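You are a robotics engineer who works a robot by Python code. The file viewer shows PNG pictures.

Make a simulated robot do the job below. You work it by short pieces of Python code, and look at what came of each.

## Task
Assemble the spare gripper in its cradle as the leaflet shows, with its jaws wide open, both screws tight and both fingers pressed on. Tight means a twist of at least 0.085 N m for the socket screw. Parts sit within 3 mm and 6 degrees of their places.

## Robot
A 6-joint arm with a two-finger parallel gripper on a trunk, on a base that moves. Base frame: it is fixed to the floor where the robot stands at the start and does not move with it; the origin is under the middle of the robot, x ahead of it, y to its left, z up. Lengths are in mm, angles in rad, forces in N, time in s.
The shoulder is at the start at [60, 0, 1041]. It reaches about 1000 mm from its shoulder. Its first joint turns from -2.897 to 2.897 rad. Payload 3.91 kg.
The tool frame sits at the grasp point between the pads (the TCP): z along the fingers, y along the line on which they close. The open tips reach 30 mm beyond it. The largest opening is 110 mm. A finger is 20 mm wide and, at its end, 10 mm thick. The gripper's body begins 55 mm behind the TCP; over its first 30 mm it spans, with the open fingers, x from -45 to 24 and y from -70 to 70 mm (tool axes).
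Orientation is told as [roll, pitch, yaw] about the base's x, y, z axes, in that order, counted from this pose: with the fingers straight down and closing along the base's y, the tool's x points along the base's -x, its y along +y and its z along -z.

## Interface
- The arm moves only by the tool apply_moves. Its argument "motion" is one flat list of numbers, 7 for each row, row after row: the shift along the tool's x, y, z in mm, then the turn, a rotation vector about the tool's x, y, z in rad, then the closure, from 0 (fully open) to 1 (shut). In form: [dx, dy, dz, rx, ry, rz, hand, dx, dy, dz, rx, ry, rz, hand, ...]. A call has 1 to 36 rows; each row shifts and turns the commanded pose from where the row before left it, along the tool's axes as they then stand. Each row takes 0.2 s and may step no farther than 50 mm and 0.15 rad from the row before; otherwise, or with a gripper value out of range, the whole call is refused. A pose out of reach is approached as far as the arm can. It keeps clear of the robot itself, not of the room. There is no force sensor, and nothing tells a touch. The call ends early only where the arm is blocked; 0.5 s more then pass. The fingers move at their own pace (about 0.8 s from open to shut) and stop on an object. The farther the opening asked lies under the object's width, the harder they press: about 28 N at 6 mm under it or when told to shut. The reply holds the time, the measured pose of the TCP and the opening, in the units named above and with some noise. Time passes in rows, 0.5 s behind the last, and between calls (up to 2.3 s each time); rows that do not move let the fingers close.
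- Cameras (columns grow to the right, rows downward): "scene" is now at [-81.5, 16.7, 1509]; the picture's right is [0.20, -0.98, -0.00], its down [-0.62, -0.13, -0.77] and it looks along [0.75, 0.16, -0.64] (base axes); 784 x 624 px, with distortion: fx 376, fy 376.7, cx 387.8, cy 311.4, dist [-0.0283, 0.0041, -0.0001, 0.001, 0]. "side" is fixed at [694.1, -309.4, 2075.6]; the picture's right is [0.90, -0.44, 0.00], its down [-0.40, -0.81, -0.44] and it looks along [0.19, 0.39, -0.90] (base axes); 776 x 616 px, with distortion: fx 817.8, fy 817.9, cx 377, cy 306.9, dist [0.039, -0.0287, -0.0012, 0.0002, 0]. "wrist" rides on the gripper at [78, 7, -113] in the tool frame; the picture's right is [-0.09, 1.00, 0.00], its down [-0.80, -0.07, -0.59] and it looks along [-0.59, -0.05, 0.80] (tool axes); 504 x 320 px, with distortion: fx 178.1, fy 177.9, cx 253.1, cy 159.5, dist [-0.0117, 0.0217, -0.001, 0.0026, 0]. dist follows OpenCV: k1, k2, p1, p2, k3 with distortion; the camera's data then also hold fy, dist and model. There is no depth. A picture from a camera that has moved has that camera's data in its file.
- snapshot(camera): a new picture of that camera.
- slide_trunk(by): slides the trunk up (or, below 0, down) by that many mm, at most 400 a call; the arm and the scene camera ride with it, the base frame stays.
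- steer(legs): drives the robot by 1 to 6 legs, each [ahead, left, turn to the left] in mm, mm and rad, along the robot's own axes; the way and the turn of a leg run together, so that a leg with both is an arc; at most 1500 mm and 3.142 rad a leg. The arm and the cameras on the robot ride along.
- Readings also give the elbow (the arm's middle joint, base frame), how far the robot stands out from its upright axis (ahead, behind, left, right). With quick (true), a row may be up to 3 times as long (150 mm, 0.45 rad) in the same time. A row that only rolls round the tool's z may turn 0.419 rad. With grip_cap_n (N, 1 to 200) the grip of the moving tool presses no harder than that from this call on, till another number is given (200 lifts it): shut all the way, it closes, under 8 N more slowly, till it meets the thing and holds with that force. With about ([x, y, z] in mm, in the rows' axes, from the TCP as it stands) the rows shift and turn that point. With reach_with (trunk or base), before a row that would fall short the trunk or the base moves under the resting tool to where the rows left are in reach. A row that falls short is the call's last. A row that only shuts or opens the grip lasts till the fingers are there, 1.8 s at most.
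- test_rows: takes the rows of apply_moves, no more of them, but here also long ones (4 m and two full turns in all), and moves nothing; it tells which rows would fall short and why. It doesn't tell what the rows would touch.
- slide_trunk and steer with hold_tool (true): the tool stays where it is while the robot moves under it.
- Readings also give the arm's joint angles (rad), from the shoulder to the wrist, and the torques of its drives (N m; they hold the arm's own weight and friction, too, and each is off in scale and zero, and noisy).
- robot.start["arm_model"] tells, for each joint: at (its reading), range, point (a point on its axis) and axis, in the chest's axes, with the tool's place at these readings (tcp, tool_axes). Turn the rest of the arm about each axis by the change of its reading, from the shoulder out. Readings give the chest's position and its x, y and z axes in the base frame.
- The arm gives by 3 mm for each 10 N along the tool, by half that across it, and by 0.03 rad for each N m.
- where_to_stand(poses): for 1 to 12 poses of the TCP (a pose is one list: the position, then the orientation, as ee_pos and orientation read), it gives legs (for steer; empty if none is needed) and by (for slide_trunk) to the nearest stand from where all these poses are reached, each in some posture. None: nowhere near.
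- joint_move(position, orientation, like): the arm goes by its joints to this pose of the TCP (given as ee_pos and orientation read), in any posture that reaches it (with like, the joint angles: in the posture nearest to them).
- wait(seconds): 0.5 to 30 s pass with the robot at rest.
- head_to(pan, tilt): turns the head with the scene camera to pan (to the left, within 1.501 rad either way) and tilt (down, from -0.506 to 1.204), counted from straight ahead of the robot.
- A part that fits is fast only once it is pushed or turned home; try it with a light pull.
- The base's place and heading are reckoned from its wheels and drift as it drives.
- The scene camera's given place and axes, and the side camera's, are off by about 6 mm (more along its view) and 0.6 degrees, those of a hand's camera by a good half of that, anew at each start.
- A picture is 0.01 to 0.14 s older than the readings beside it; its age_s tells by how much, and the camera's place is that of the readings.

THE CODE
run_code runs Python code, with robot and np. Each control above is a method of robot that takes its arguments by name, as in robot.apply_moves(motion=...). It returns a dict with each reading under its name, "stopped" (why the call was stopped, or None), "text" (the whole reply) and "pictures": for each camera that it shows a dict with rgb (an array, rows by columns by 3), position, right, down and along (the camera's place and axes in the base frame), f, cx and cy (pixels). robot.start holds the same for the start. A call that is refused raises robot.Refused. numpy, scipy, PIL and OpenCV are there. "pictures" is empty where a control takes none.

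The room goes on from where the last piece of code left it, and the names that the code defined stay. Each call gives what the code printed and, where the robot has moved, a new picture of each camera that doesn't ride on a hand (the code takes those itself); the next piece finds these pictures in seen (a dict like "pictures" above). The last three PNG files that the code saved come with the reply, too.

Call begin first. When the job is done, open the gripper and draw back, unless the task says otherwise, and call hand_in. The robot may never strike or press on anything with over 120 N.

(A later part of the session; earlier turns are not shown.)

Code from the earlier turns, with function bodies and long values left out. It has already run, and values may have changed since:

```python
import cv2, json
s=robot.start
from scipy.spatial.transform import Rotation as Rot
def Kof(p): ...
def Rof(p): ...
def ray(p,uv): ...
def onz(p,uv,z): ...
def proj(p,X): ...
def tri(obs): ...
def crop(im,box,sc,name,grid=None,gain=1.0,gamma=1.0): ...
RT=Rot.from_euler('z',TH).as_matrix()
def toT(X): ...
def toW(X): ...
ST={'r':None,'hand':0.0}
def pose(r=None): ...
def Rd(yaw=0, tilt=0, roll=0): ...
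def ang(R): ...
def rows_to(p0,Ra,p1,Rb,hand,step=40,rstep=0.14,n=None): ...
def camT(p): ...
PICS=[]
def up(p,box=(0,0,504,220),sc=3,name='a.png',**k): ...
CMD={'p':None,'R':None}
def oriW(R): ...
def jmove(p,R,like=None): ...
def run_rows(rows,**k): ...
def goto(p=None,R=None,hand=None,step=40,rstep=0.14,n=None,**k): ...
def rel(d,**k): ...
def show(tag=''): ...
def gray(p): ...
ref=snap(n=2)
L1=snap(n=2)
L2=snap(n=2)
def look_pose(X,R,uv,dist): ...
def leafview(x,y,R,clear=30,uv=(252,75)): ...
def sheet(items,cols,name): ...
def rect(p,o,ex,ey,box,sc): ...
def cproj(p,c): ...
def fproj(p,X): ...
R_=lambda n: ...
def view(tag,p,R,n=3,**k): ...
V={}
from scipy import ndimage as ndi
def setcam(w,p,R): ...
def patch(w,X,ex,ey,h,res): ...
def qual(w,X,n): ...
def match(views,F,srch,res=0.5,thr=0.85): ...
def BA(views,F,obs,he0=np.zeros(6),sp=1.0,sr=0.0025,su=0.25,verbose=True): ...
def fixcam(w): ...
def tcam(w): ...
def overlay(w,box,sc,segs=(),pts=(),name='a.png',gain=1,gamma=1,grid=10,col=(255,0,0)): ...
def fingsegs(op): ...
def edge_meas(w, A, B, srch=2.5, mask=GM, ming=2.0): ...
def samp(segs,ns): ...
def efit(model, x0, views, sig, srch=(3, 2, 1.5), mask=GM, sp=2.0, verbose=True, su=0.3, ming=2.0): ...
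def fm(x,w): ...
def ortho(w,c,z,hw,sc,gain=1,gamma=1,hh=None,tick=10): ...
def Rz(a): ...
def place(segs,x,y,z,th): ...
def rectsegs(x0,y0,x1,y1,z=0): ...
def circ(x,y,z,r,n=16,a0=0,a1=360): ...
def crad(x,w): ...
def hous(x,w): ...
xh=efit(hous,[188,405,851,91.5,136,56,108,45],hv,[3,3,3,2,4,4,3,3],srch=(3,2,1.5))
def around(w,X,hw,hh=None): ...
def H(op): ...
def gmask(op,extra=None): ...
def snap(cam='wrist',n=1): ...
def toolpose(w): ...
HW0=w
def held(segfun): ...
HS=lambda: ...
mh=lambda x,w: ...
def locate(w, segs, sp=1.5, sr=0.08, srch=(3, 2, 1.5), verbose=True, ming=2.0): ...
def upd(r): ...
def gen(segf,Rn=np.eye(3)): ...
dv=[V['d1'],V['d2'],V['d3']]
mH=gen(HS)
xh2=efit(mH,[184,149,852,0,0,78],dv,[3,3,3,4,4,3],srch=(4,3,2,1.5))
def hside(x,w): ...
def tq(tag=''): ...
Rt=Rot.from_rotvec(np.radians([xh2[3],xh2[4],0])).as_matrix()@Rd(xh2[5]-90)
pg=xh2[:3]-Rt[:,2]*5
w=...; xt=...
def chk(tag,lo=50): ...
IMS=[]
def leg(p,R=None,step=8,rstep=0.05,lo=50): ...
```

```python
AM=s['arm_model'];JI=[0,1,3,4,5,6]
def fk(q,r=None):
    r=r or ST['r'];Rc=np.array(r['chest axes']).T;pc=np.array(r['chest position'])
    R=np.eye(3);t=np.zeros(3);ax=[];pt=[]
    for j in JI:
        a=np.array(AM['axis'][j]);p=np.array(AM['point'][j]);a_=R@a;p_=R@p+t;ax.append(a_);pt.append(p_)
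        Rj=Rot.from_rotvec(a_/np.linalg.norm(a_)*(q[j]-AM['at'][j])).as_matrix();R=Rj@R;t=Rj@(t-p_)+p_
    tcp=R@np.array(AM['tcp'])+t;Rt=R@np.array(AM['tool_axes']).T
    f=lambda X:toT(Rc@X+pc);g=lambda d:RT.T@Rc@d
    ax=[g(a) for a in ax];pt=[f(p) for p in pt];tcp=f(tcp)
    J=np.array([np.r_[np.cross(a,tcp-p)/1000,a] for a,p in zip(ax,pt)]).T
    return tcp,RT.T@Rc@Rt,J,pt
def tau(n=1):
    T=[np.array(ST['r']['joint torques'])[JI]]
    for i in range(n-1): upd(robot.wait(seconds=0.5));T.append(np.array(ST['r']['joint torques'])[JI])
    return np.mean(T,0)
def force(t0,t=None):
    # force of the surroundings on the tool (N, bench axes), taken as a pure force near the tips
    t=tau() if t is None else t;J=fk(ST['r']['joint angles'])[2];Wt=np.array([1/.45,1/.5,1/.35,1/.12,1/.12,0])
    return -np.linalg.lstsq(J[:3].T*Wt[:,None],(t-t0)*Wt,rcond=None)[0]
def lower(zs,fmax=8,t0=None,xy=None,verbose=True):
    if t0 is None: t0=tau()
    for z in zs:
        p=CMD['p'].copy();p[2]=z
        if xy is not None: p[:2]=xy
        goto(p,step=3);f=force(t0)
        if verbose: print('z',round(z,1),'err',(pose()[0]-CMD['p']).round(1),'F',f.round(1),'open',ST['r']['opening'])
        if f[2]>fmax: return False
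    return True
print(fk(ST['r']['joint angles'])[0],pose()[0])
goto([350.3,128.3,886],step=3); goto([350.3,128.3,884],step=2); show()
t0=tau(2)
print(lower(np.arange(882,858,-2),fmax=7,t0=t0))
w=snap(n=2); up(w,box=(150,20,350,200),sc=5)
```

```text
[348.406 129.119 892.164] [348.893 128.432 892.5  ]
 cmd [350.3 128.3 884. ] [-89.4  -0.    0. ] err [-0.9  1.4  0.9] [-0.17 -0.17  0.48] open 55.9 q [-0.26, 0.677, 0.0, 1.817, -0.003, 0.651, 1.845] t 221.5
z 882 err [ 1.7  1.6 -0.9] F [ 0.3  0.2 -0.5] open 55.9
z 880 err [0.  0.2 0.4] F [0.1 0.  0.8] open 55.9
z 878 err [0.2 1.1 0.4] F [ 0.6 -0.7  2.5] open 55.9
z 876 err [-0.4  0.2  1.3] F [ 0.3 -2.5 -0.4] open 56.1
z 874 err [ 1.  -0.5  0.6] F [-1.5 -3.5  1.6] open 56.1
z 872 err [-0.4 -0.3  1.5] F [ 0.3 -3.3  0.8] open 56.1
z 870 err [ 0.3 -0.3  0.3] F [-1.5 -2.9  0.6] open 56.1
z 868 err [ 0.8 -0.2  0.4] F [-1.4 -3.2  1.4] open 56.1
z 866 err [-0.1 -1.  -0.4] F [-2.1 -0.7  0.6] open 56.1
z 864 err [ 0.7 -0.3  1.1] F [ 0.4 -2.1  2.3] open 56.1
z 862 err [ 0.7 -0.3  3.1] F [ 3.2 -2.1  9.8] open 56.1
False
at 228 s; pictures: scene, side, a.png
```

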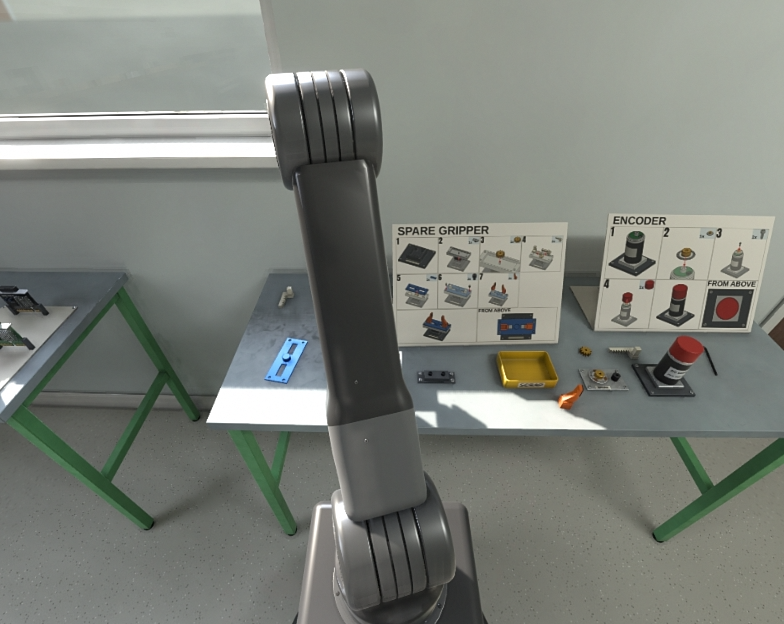

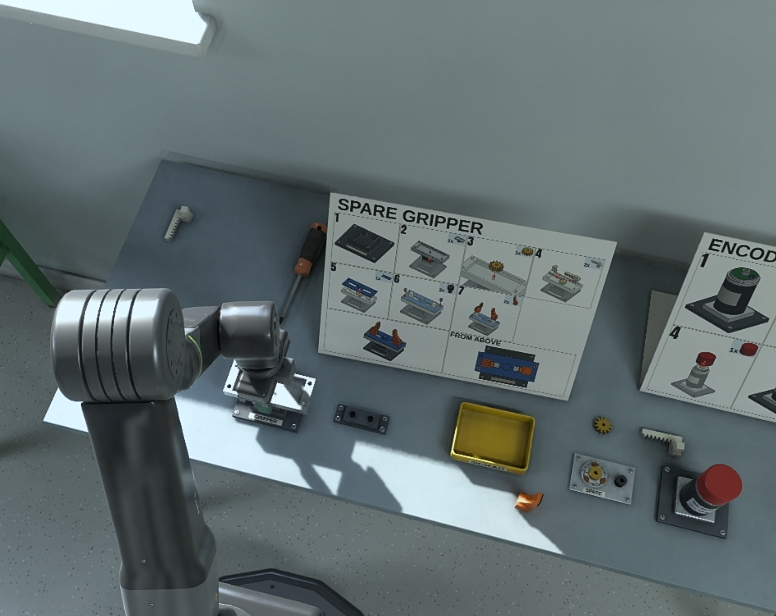

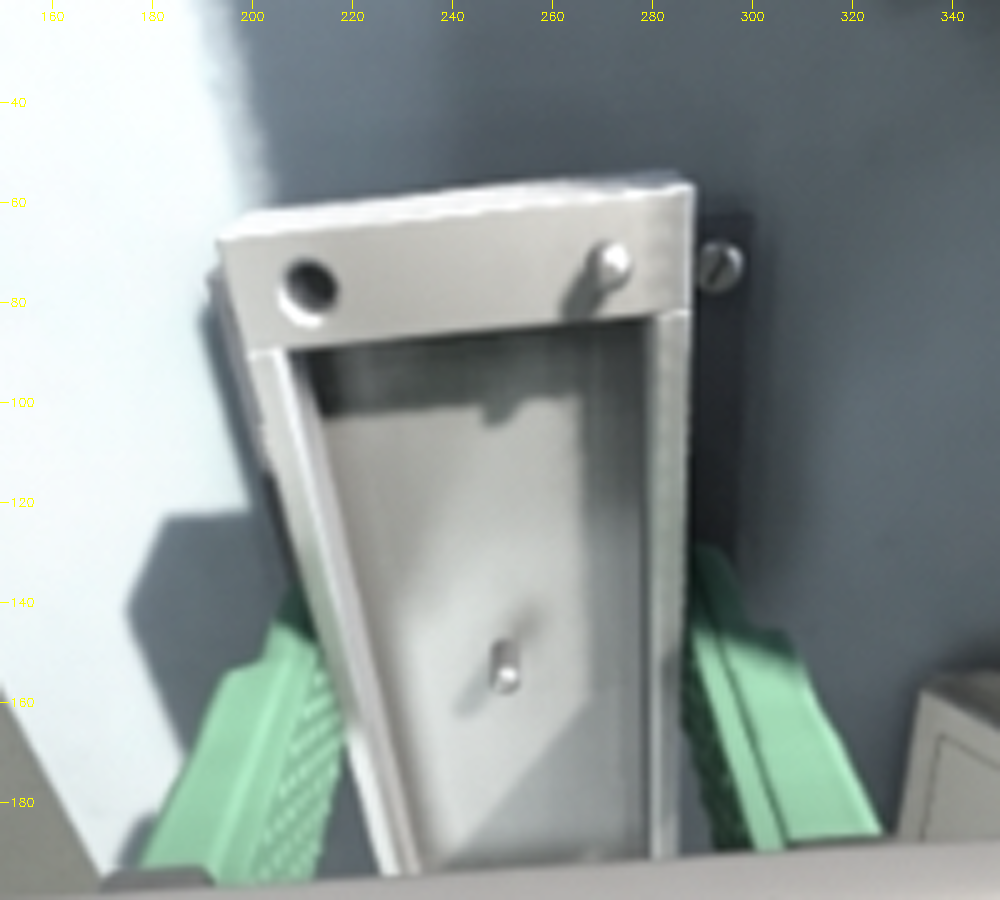

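```python
print(lower([861,860,859,858],fmax=20,t0=t0))
goto([350.3,128,863],step=3); print(force(t0))
goto(hand=H(76)); upd(robot.wait(seconds=0.5)); goto([350,128,905],step=12)
view('a0',[350,128,905],Rd(-89.4),hand=0)
view('a1',[350,135,905],Rd(-45))
view('a2',[350,140,900],Rd(0))
view('a3',[350,130,905],Rd(50))
view('a4',[350,128,905],Rd(90))
av=[V['a%d'%i] for i in range(5)]
xa=efit(mH,[350,128.3,857,0,0,0.5],av,[3,3,3,2,2,2],srch=(3,2,1.5))
sheet([ortho(w,(350,128),xa[2],78,5,hh=45) for w in av],2,'a.png')
```

```text
z 861 err [ 0.7 -0.3  4.1] F [ 1.  -3.2 13. ] open 56.1
z 860 err [ 0.7 -0.3  5.1] F [ 1.6 -0.4 10.9] open 56.1
z 859 err [ 0.7 -0.3  6.1] F [ 1.1 -1.6 16. ] open 56.1
z 858 err [ 0.7 -0.3  7. ] F [ 1.  -3.9 17.4] open 56.1
True
[ 3.063 -3.067  4.067]
a0 cmd [350. 128. 905.] [-89.4  -0.    0. ] err [-2.2  1.6  0.3] [-0.17 -0.06  0.13] open 110.4 q [-0.264, 0.632, 0.0, 1.806, -0.002, 0.705, 1.852] t 234.1
a1 cmd [350. 135. 905.] [-45.  -0.   0.] err [-0.3  1.9  1.1] [ 0.08 -0.08  0.14] open 110.4 q [-0.257, 0.639, 0.0, 1.789, 0.0, 0.714, 1.07] t 236.2
a2 cmd [350. 140. 900.] [ 0. -0.  0.] err [-0.3  0.2  1.2] [ 0.17 -0.06 -0.06] open 110.4 q [-0.255, 0.654, 0.0, 1.782, -0.005, 0.703, 0.286] t 238.2
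a3 cmd [350. 130. 905.] [50. -0.  0.] err [1.2 1.5 1.6] [-0.04 -0.04  0.02] open 110.4 q [-0.26, 0.63, 0.0, 1.801, -0.002, 0.71, -0.583] t 240.4
a4 cmd [350. 128. 905.] [90. -0.  0.] err [-1.7  0.8  1.2] [0.11 0.   0.07] open 110.4 q [-0.264, 0.627, 0.0, 1.813, 0.0, 0.698, -1.281] t 242.4
fit [349.81 129.56 859.56   0.06  -0.21   0.4 ] sd [0.04 0.04 0.08 0.21 0.09 0.06] n 1235 med 0.41
at 242 s; pictures: scene, side, a.png
```

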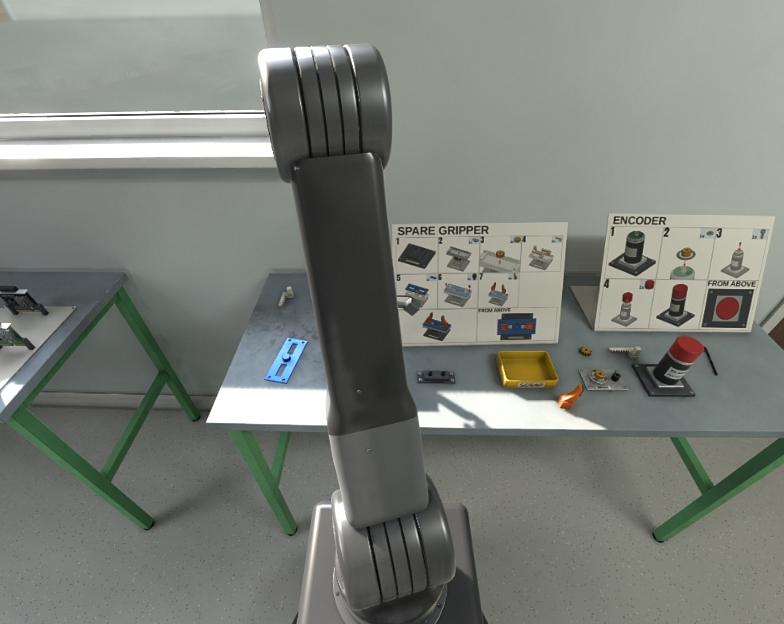

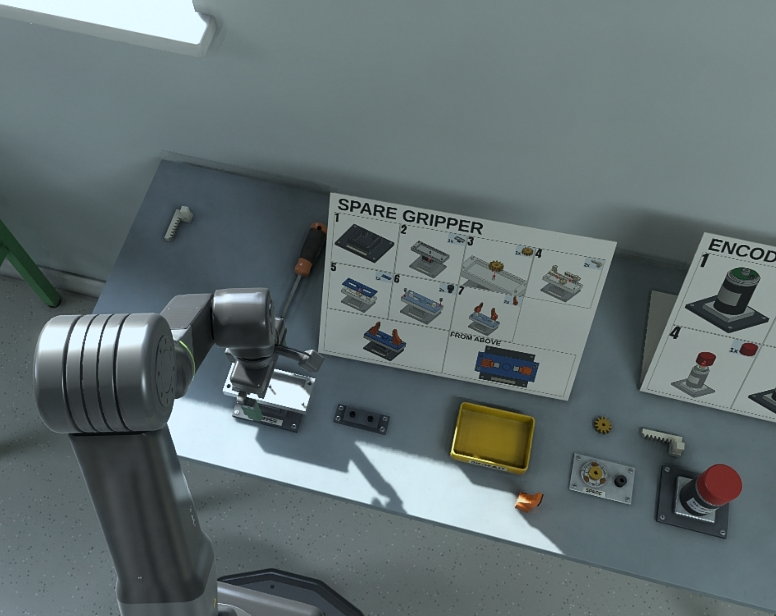

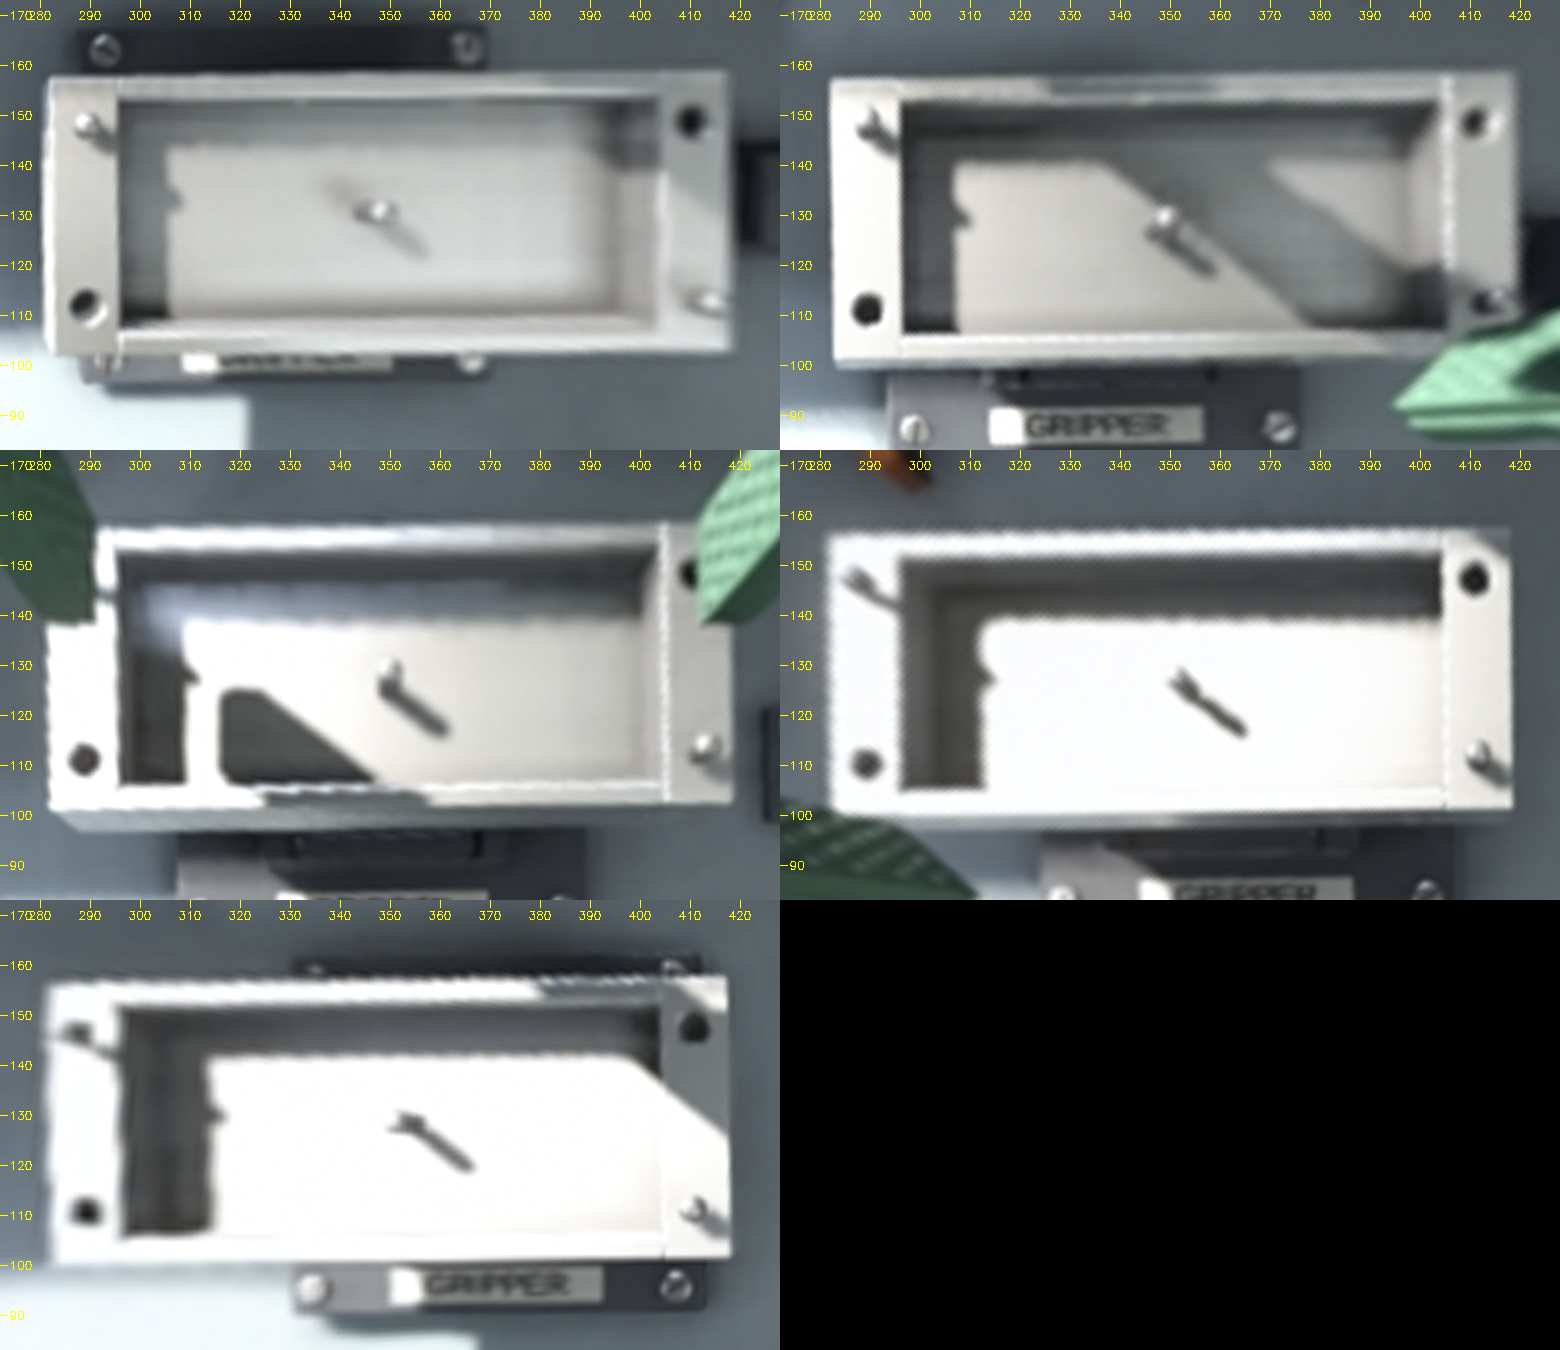

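```python
def cov(x,w):
    cx,cy,z,th,L,W,s0,s1,sw,hx,hy,hr,kr,kh=x
    S=rectsegs(-L/2,-W/2,L/2,W/2)+rectsegs(s0,-sw/2,s1,sw/2)+rectsegs(-s1,-sw/2,-s0,sw/2)+[circ(a*hx,b*hy,0,hr,10) for a in(-1,1) for b in(-1,1)]+[circ(0,0,kh,kr,24)]
    return place(S,cx,cy,z,th)
cvv=[V['l0'],V['l1'],V['l2'],V['l4'],V['l5'],V['c0'],ref,PICS[3]]
sheet([ortho(w,(165,170),803,45,4.5,hh=80) for w in cvv[:2]+cvv[5:]],5,'a.png')
hv=[V['l3'],V['l4'],V['l5'],V['h0'],HW0]
for w in hv: locate(w,place(HS(),*xh[:4]),verbose=False)
sheet([ortho(w,(187.7,406),850.76,35,6,hh=75,gain=1.2) for w in hv],5,'b.png')
```

```text
at 242 s; pictures: none, as the robot has not moved
```

```python
sheet([ortho(w,(165,170),803,45,4.2,hh=80) for w in cvv[:2]+cvv[5:]],5,'a.png')
sheet([ortho(w,(187.7,406),850.76,32,6,hh=75,gain=1.2) for w in hv],5,'b.png')
```

```text
at 242 s; pictures: a.png, b.png
```

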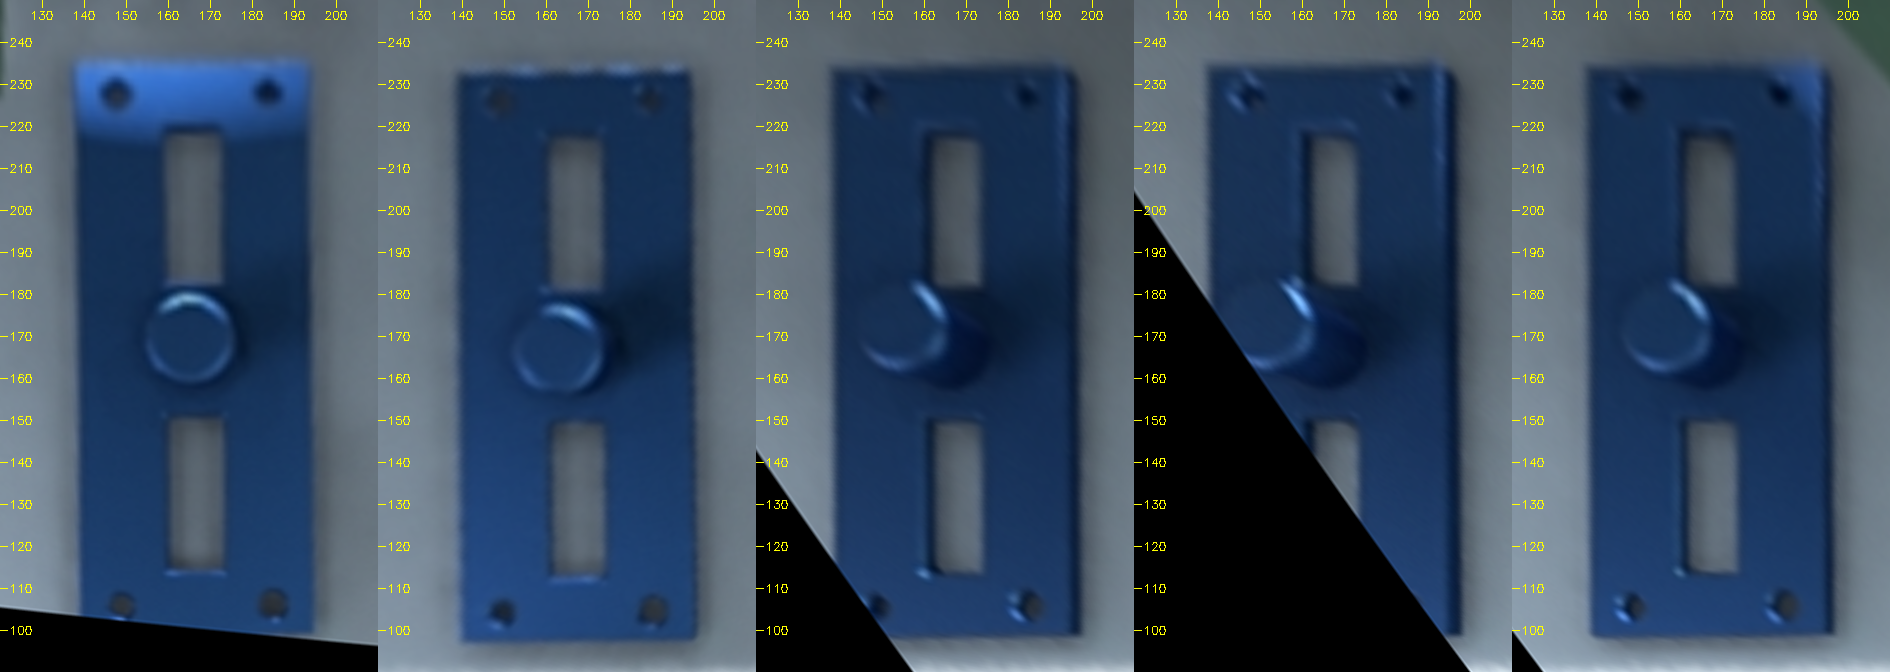

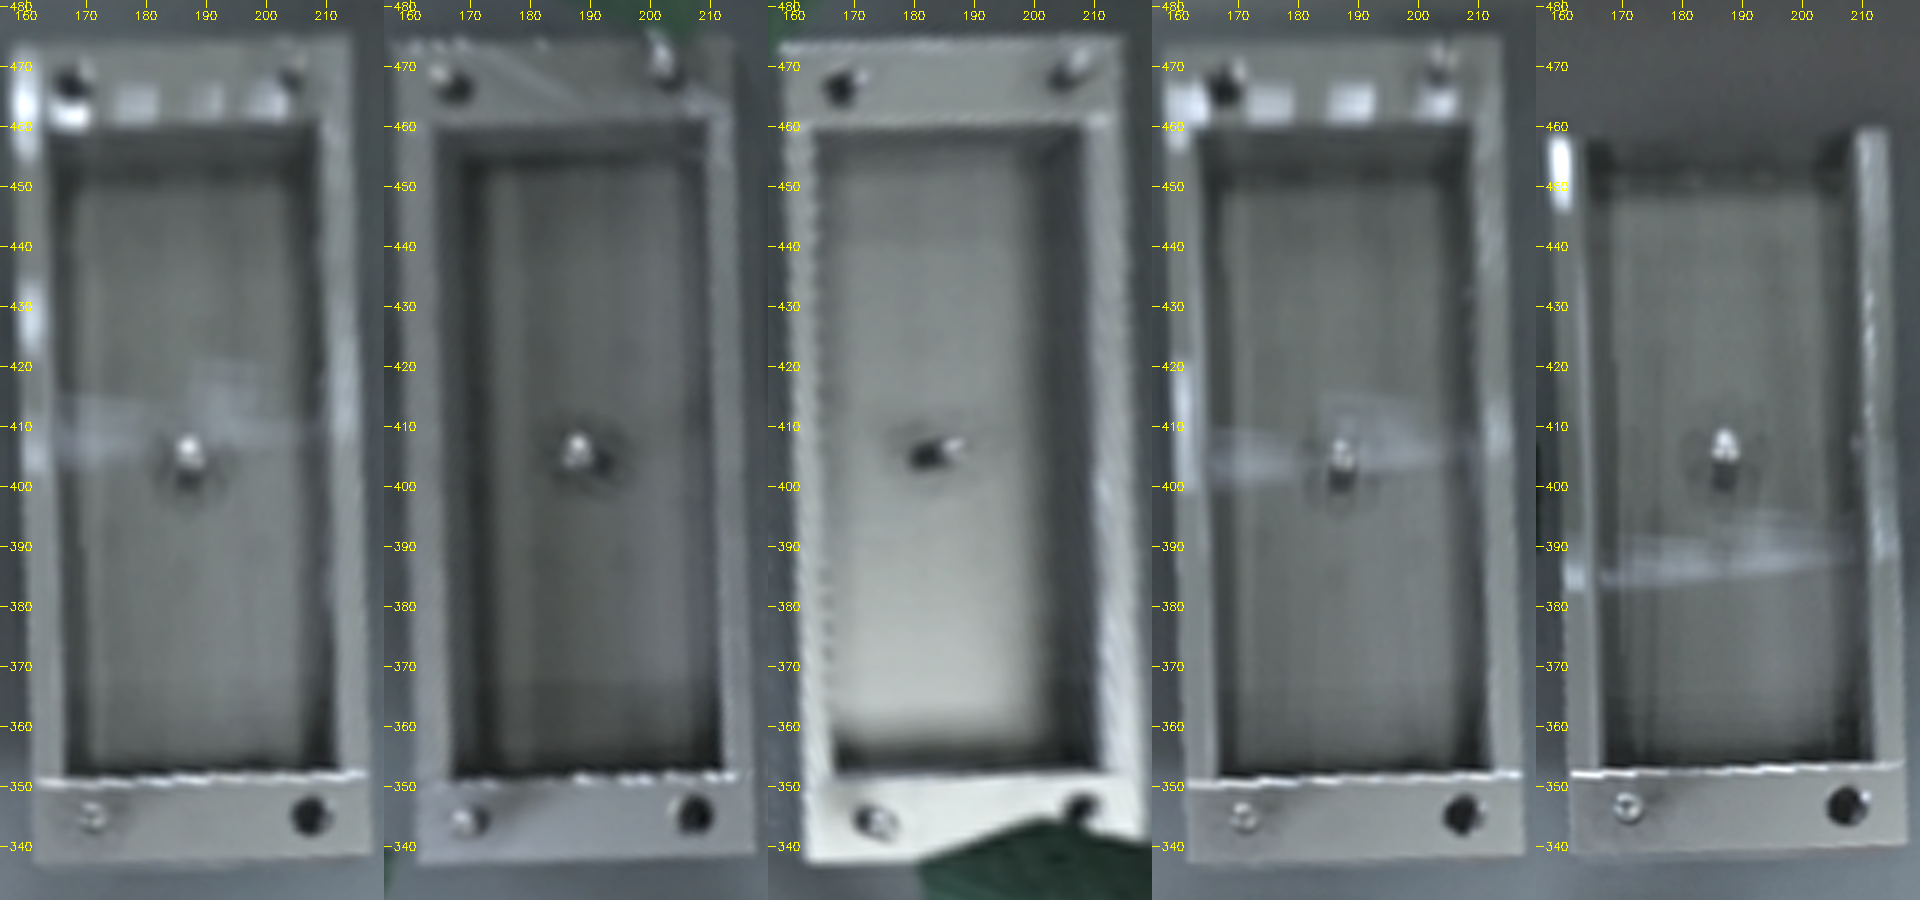

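```python
ZT=799.0
r0,r1,r2=V['r0'],V['r1'],V['r2']
print('pinion',tri([(r0,(212.5,170.5)),(r1,(248.5,125)),(r2,(274.5,87))]))
print('rack post top',tri([(r1,(178,130)),(r2,(239.5,146))]))
print('red cap top',tri([(r0,(46,187)),(r1,(79,108))]))
print('enc leaflet BL',tri([(r1,(228.5,160.5)),(r2,(296.5,129))]),'leaflet BR',tri([(r1,(283.5,135)),(r2,(310,55)),(r0,(245,177))]))
print('key',[onz(r1,uv,802) for uv in((88,149),(106,151.5),(78,132))],[onz(PICS[0],uv,802) for uv in((114,143.5),(121,168),(132,169.5))])
print('enc TL',tri([(L1,(120,171.5)),(L2,(192,166))]))
sheet([ortho(r1,(980,190),805,170,3,hh=130,tick=20),ortho(r2,(980,190),805,150,3,hh=130,tick=20)],2,'a.png')
```

```text
pinion (array([879.593, 221.113, 806.102]), [array([ 0.1, -0.1]), array([0.2, 0.2]), array([-0.3,  0.3])])
rack post top (array([995.352, 208.866, 826.811]), [array([-0.,  0.]), array([ 0., -0.])])
red cap top (array([1032.228,  132.924,  924.008]), [array([0.3, 0. ]), array([-0.4, -0.1])])
enc leaflet BL (array([929.79 , 298.704, 799.361]), [array([-0.1,  0.1]), array([ 0. , -0.1])]) leaflet BR (array([818.254, 247.957, 802.565]), [array([ 0.1, -0.2]), array([-0.5,  0.8]), array([0.5, 0.2])])
key [array([1193.522,  243.8  ,  802.   ]), array([1163.315,  252.371,  802.   ]), array([1187.397,  207.965,  802.   ])] [array([1168.512,  152.824,  802.   ]), array([1194.28 ,  242.429,  802.   ]), array([1162.355,  250.768,  802.   ])]
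enc TL (array([ 929.491,  444.41 , 1062.055]), [array([-0. , -0.4]), array([0. , 0.4])])
at 242 s; pictures: none, as the robot has not moved
```

```python
goto([350,110,960],Rd(0),hand=H(56)); goto([700,130,960]); goto([860,200,950])
jmove([879.6,221,920],Rd(0),like=ST['r']['joint angles'])
view('p0',[879.6,240,880],Rd(0),step=15)
view('p1',[900,221,885],Rd(-80),step=15)
goto([930,225,915],Rd(-80),step=15)
view('p2',[985,235,915],Rd(-80),step=15)
view('p3',[975,245,905],Rd(-25),step=15)
sheet([crop(V['p%d'%i]['rgb'],(130,20,380,200),3.8,None,20) for i in range(4)],2,'a.png')
```

```text
p0 cmd [879.6 240.  880. ] [-0. -0.  0.] err [-1.  -1.3  0. ] [-0.11  0.06  0.06] open 56.2 q [0.675, 1.175, 0.0, 0.735, -0.002, 1.234, -0.649] t 252.1
p1 cmd [900. 221. 885.] [-80.  -0.   0.] err [-1.1 -0.4  1.1] [-0.27 -0.11  0.13] open 56.2 q [0.714, 1.166, 0.0, 0.74, -0.005, 1.236, 0.71] t 255.1
p2 cmd [985. 235. 915.] [-80.  -0.   0.] err [-0.2 -1.9 -0.1] [-0.27 -0.11  0.13] open 56.2 q [0.789, 1.367, 0.0, 0.22, -0.005, 1.553, 0.634] t 257.9
p3 cmd [975. 245. 905.] [-25.  -0.   0.] err [-1.6  0.3 -0.5] [-0.21  0.35  0.02] open 56.2 q [0.77, 1.372, 0.0, 0.234, 0.002, 1.538, -0.305] t 260.2
at 260 s; pictures: scene, side, a.png
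```

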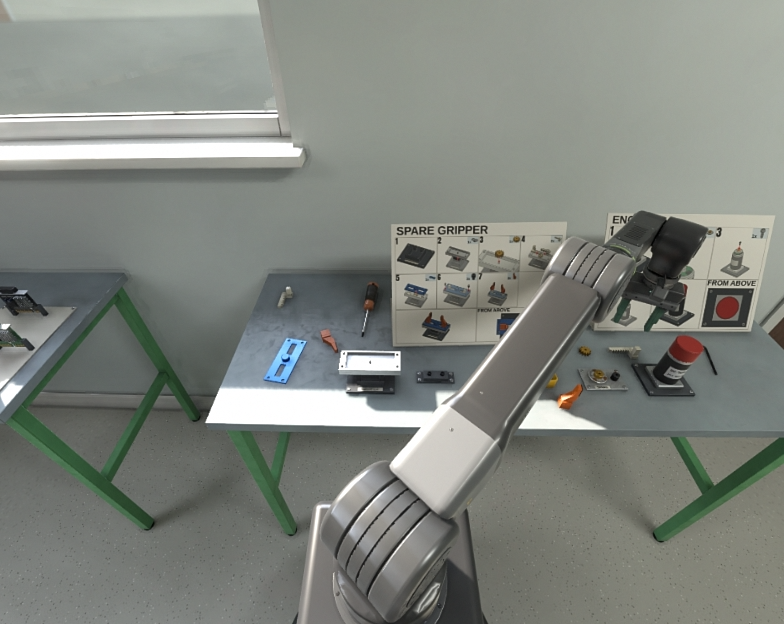

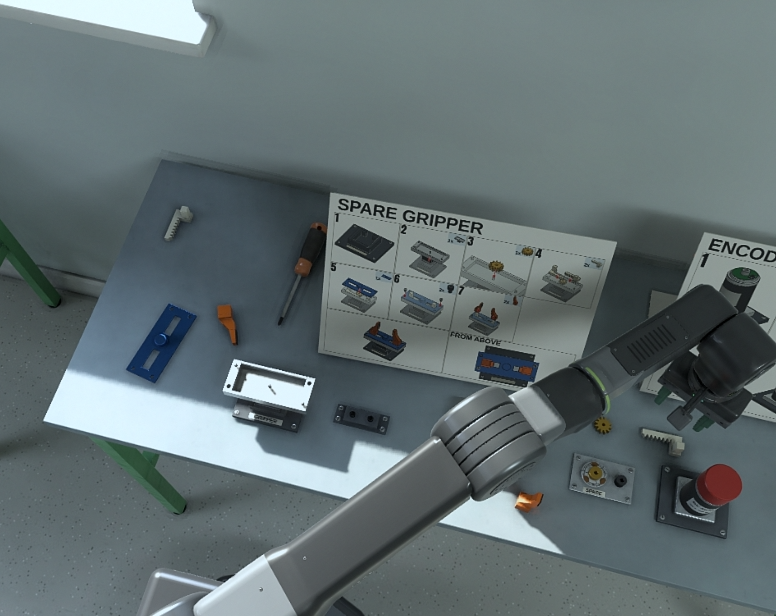

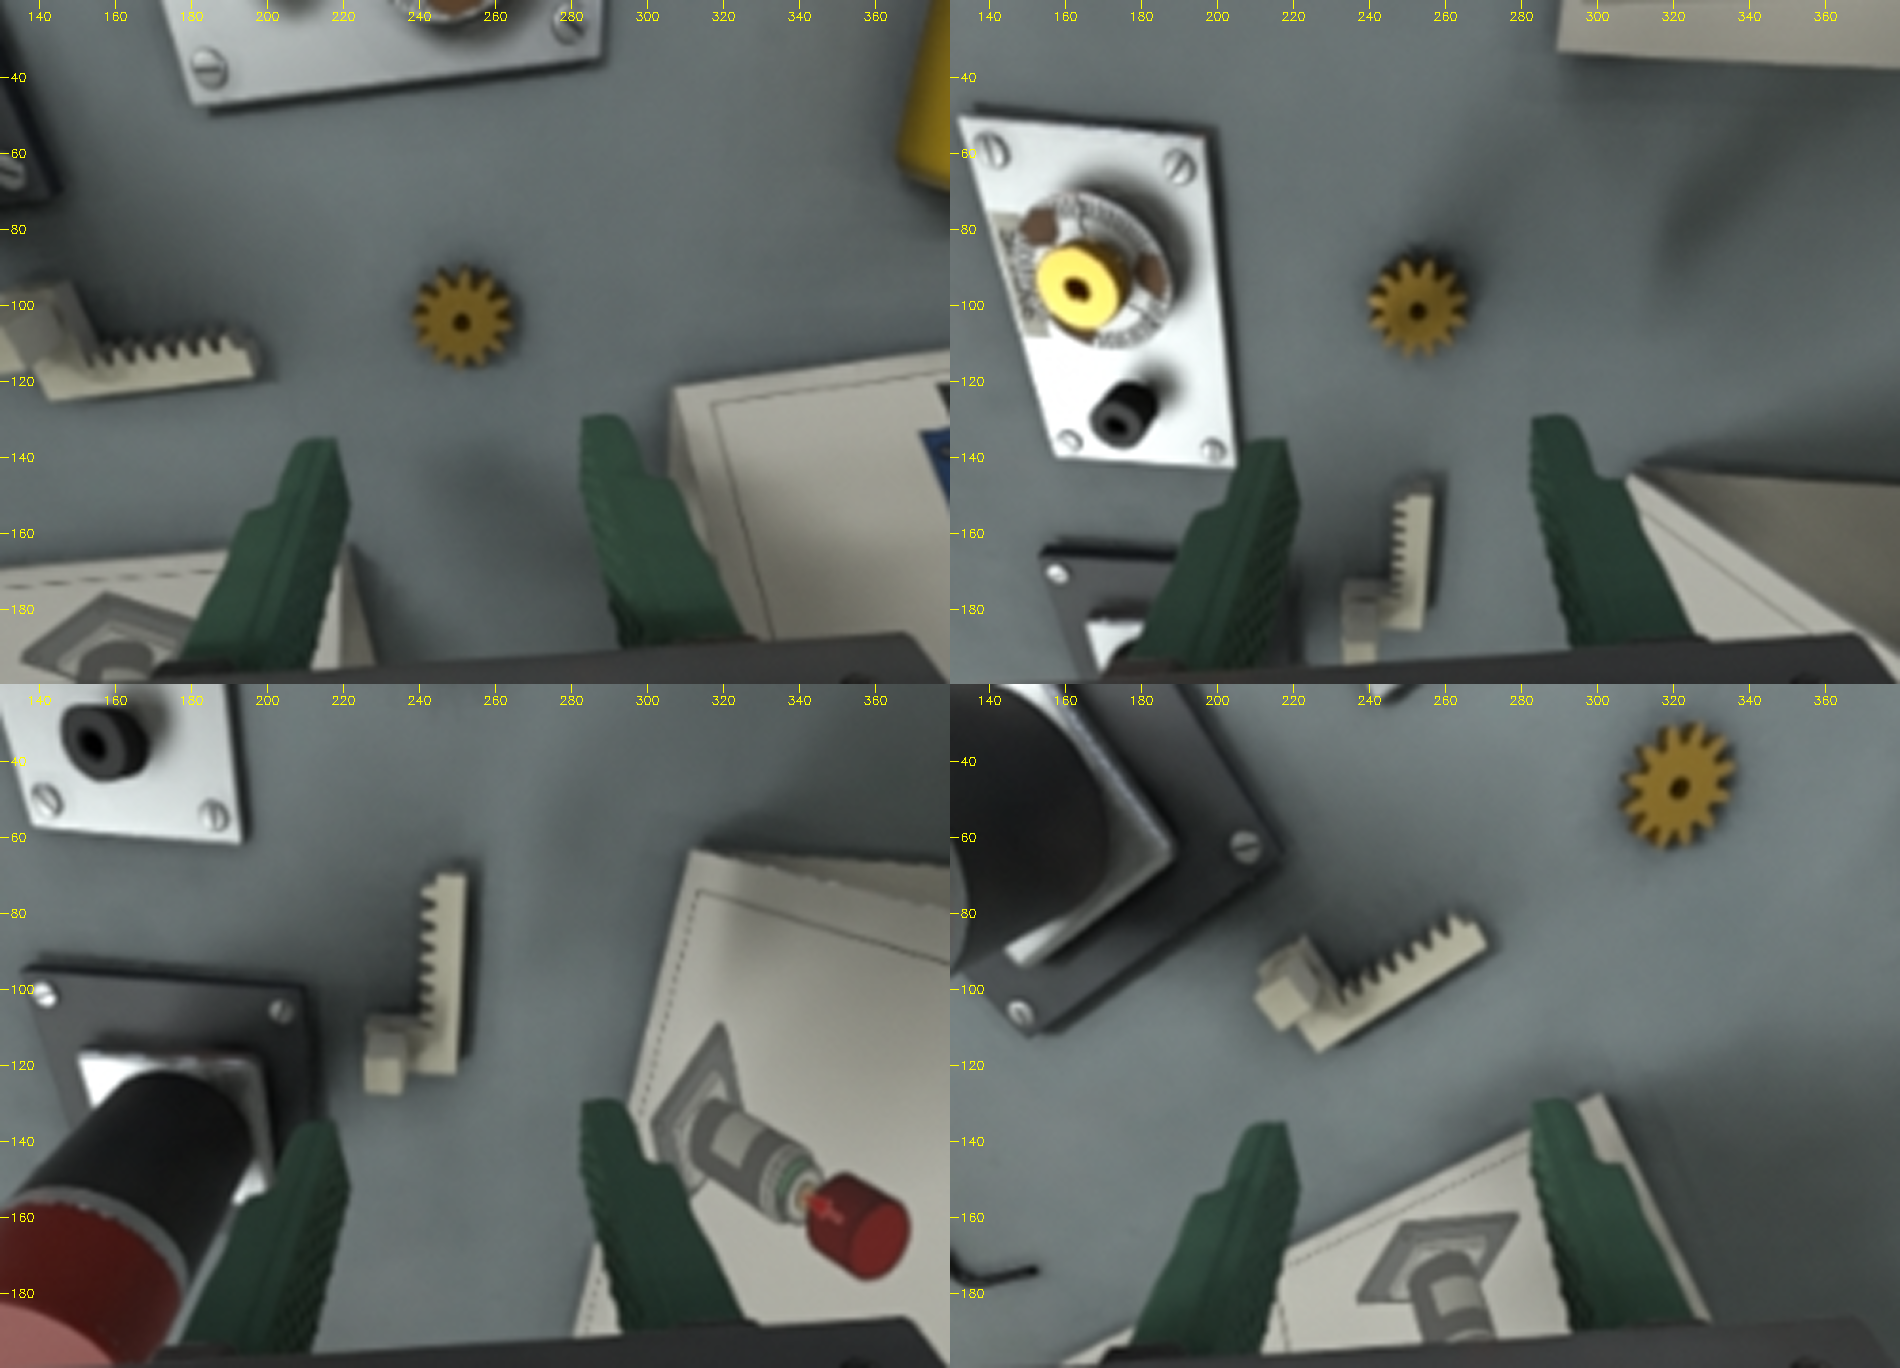

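```python
pv=[V['p%d'%i] for i in range(4)]
print(tri([(pv[0],(251.3,104.6)),(pv[1],(252.6,101.6)),(pv[3],(321.6,47.2))]))
sheet([ortho(w,(879.6,221),807.5,20,12,gain=1.3,tick=5) for w in (pv[0],pv[1],pv[3])],3,'a.png')
sheet([ortho(w,(975,218),807.5,42,10,hh=28,gain=1.3,tick=5) for w in pv],2,'b.png')
```

```text
(array([878.305, 221.84 , 806.644]), [array([-1.3, -0.1]), array([ 0.3, -0.5]), array([ 0.8, -0.5])])
at 260 s; pictures: a.png, b.png
```

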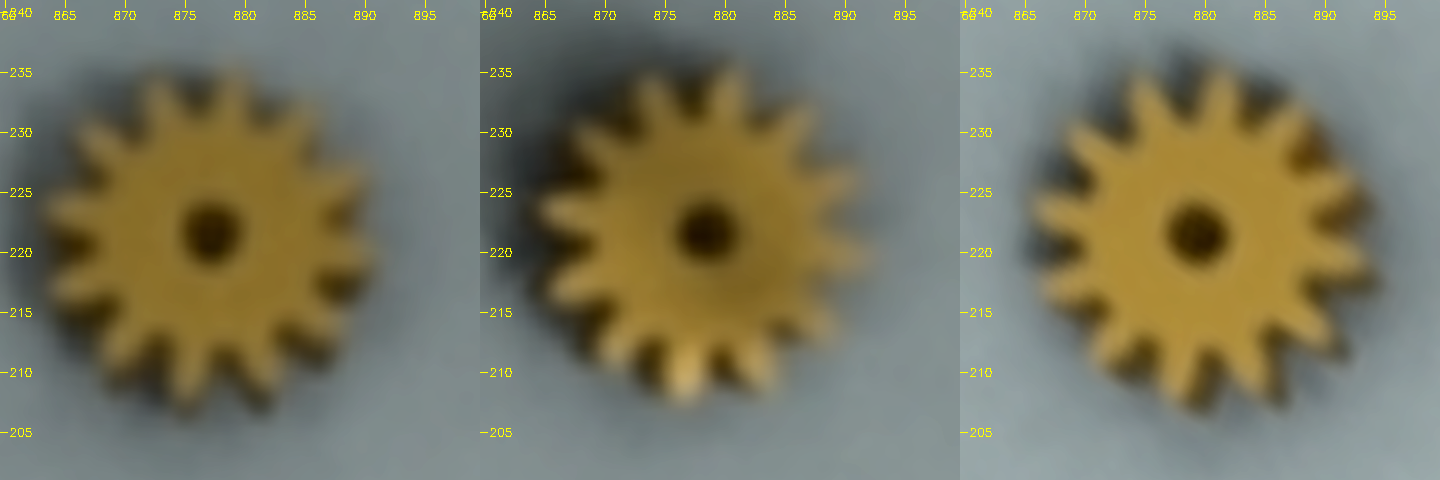

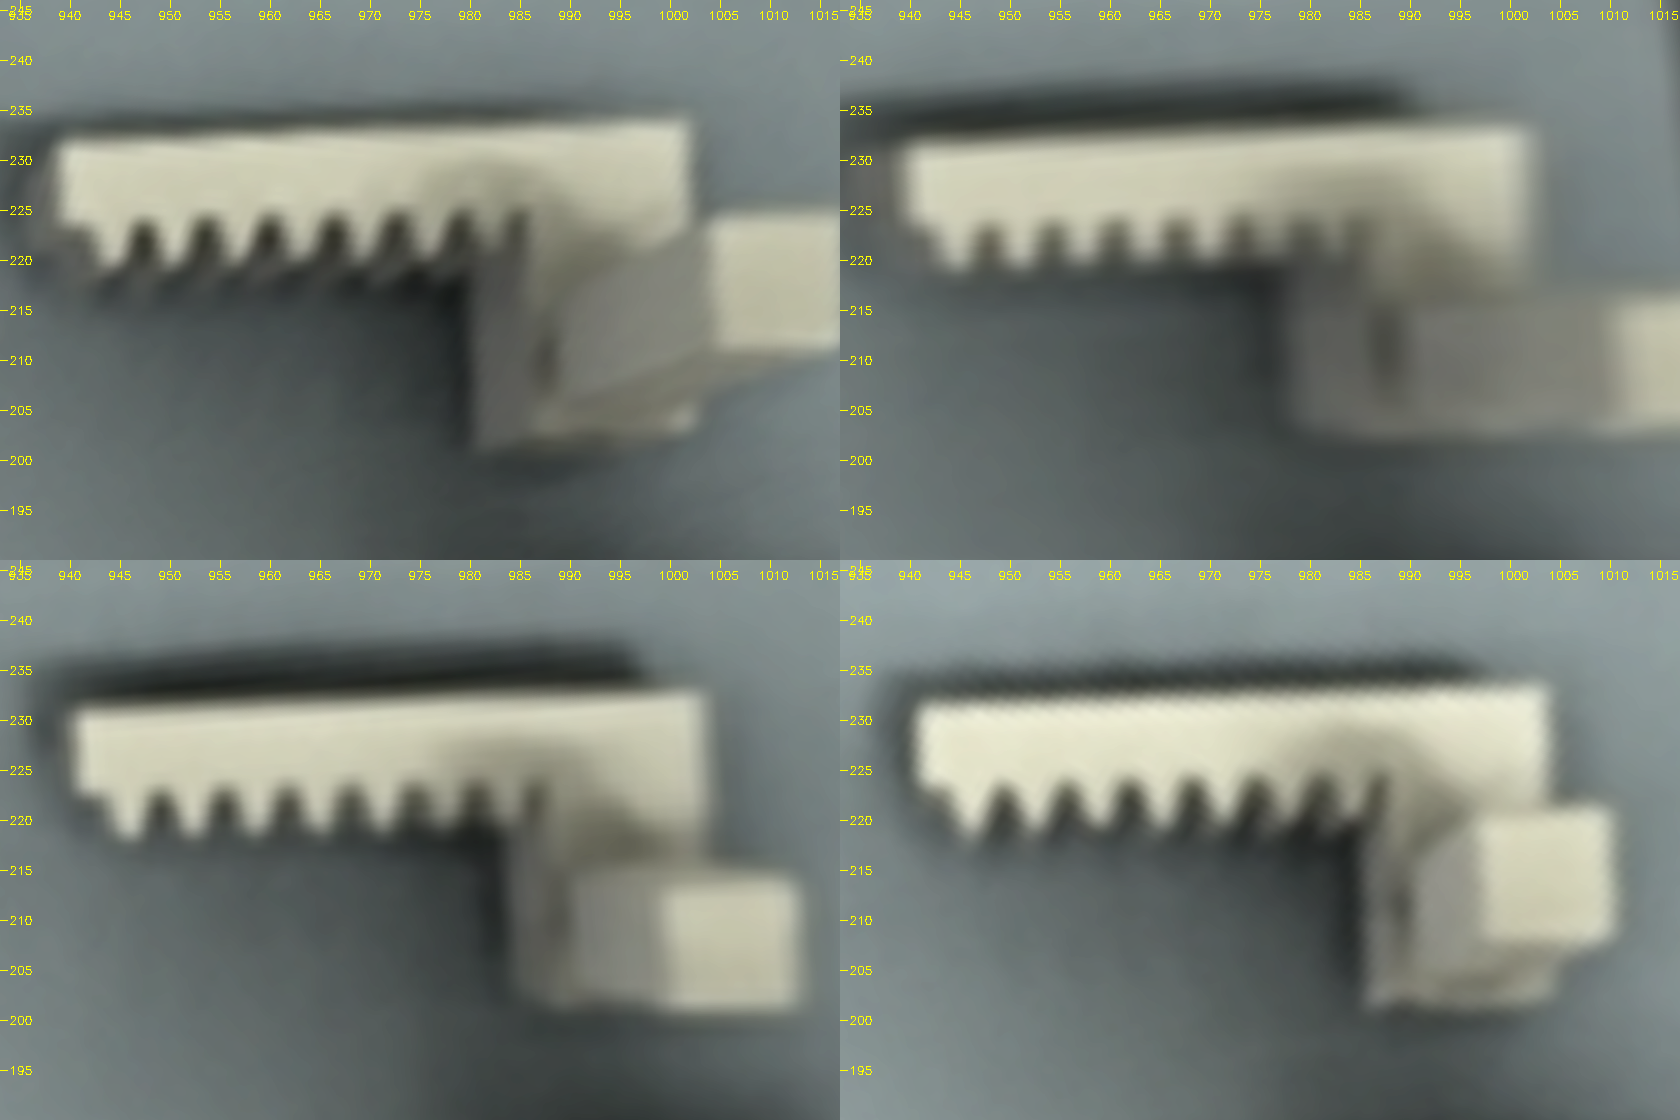

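```python
def plane_img(w,o,ex,ey,hw,res=0.1,hh=None):
    hh=hh or hw;a=np.arange(-hw,hw+1e-6,res);b=np.arange(-hh,hh+1e-6,res)
    G=np.array(o,float)+a[None,:,None]*np.array(ex,float)+b[:,None,None]*np.array(ey,float)
    uv=fproj(w,G.reshape(-1,3)).reshape(len(b),len(a),2).astype(np.float32)
    return cv2.remap(w['rgb'].astype(np.float32),uv[...,0],uv[...,1],cv2.INTER_CUBIC,borderMode=cv2.BORDER_REPLICATE),a,b
def blob(w,X,r=2.5,srch=3,ex=(1,0,0),ey=(0,1,0),sign=-1):
    # centre of a dark disc of radius r in the plane through X
    im,a,b=plane_img(w,X,ex,ey,srch+r*1.7+.3);g=im.mean(2)
    k=np.arange(-int(r*17),int(r*17)+1)*0.1;rr=np.hypot(*np.meshgrid(k,k))
    T=(1/(1+np.exp((rr-r)/0.35))*sign).astype(np.float32);M=(rr<r*1.7).astype(np.float32);T=(T-(T*M).sum()/M.sum())*M
    m=cv2.matchTemplate(g,T,cv2.TM_CCORR);y,x=np.unravel_index(m.argmax(),m.shape);h=len(k)//2
    return np.array(X,float)+a[x+h]*np.array(ex,float)+b[y+h]*np.array(ey,float)
def phase(w,X,ex=(1,0,0),ey=(0,1,0),arc=None):
    th=np.radians(np.arange(0,360,1.));z=0
    for r in (11,11.5,12,12.5):
        G=np.array(X)+r*(np.cos(th)[:,None]*np.array(ex)+np.sin(th)[:,None]*np.array(ey));uv=fproj(w,G).astype(np.float32)
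        c=cv2.remap(w['rgb'].astype(np.float32),uv[None,:,0],uv[None,:,1],cv2.INTER_CUBIC)[0];v=c[:,0]-c[:,2];v=v-ndi.uniform_filter1d(v,30,mode='wrap')
        if arc is not None: v=v*arc(np.degrees(th))
        z=z+(v*np.exp(12j*th)).sum()
    return np.degrees(np.angle(z))/12%30
for w in (pv[0],pv[1],pv[3]):
    X=blob(w,[878.5,221.5,807]);print(X,phase(w,X))
goto([930,230,920],Rd(7),step=20); goto([878.5,221.5,880],hand=H(44),step=15); goto([878.5,221.5,850],step=8); upd(robot.wait(seconds=0.5))
w=snap(n=3);X=blob(w,[878.5,221.5,807]);p,R=toolpose(w);print(X,phase(w,X),'tool',p,'rel',X-p);up(w,box=(200,90,300,190),sc=8)
```

```text
[877.25 221.75 807.  ] 21.009067505531966
[878.65 221.65 807.  ] 20.897046114136234
[879.25 221.55 807.  ] 21.191780933401787
[878.95 220.75 807.  ] 20.917494022866943 tool [878.79  221.255 850.372] rel [  0.16   -0.505 -43.372]
at 265 s; pictures: scene, side, a.png
```

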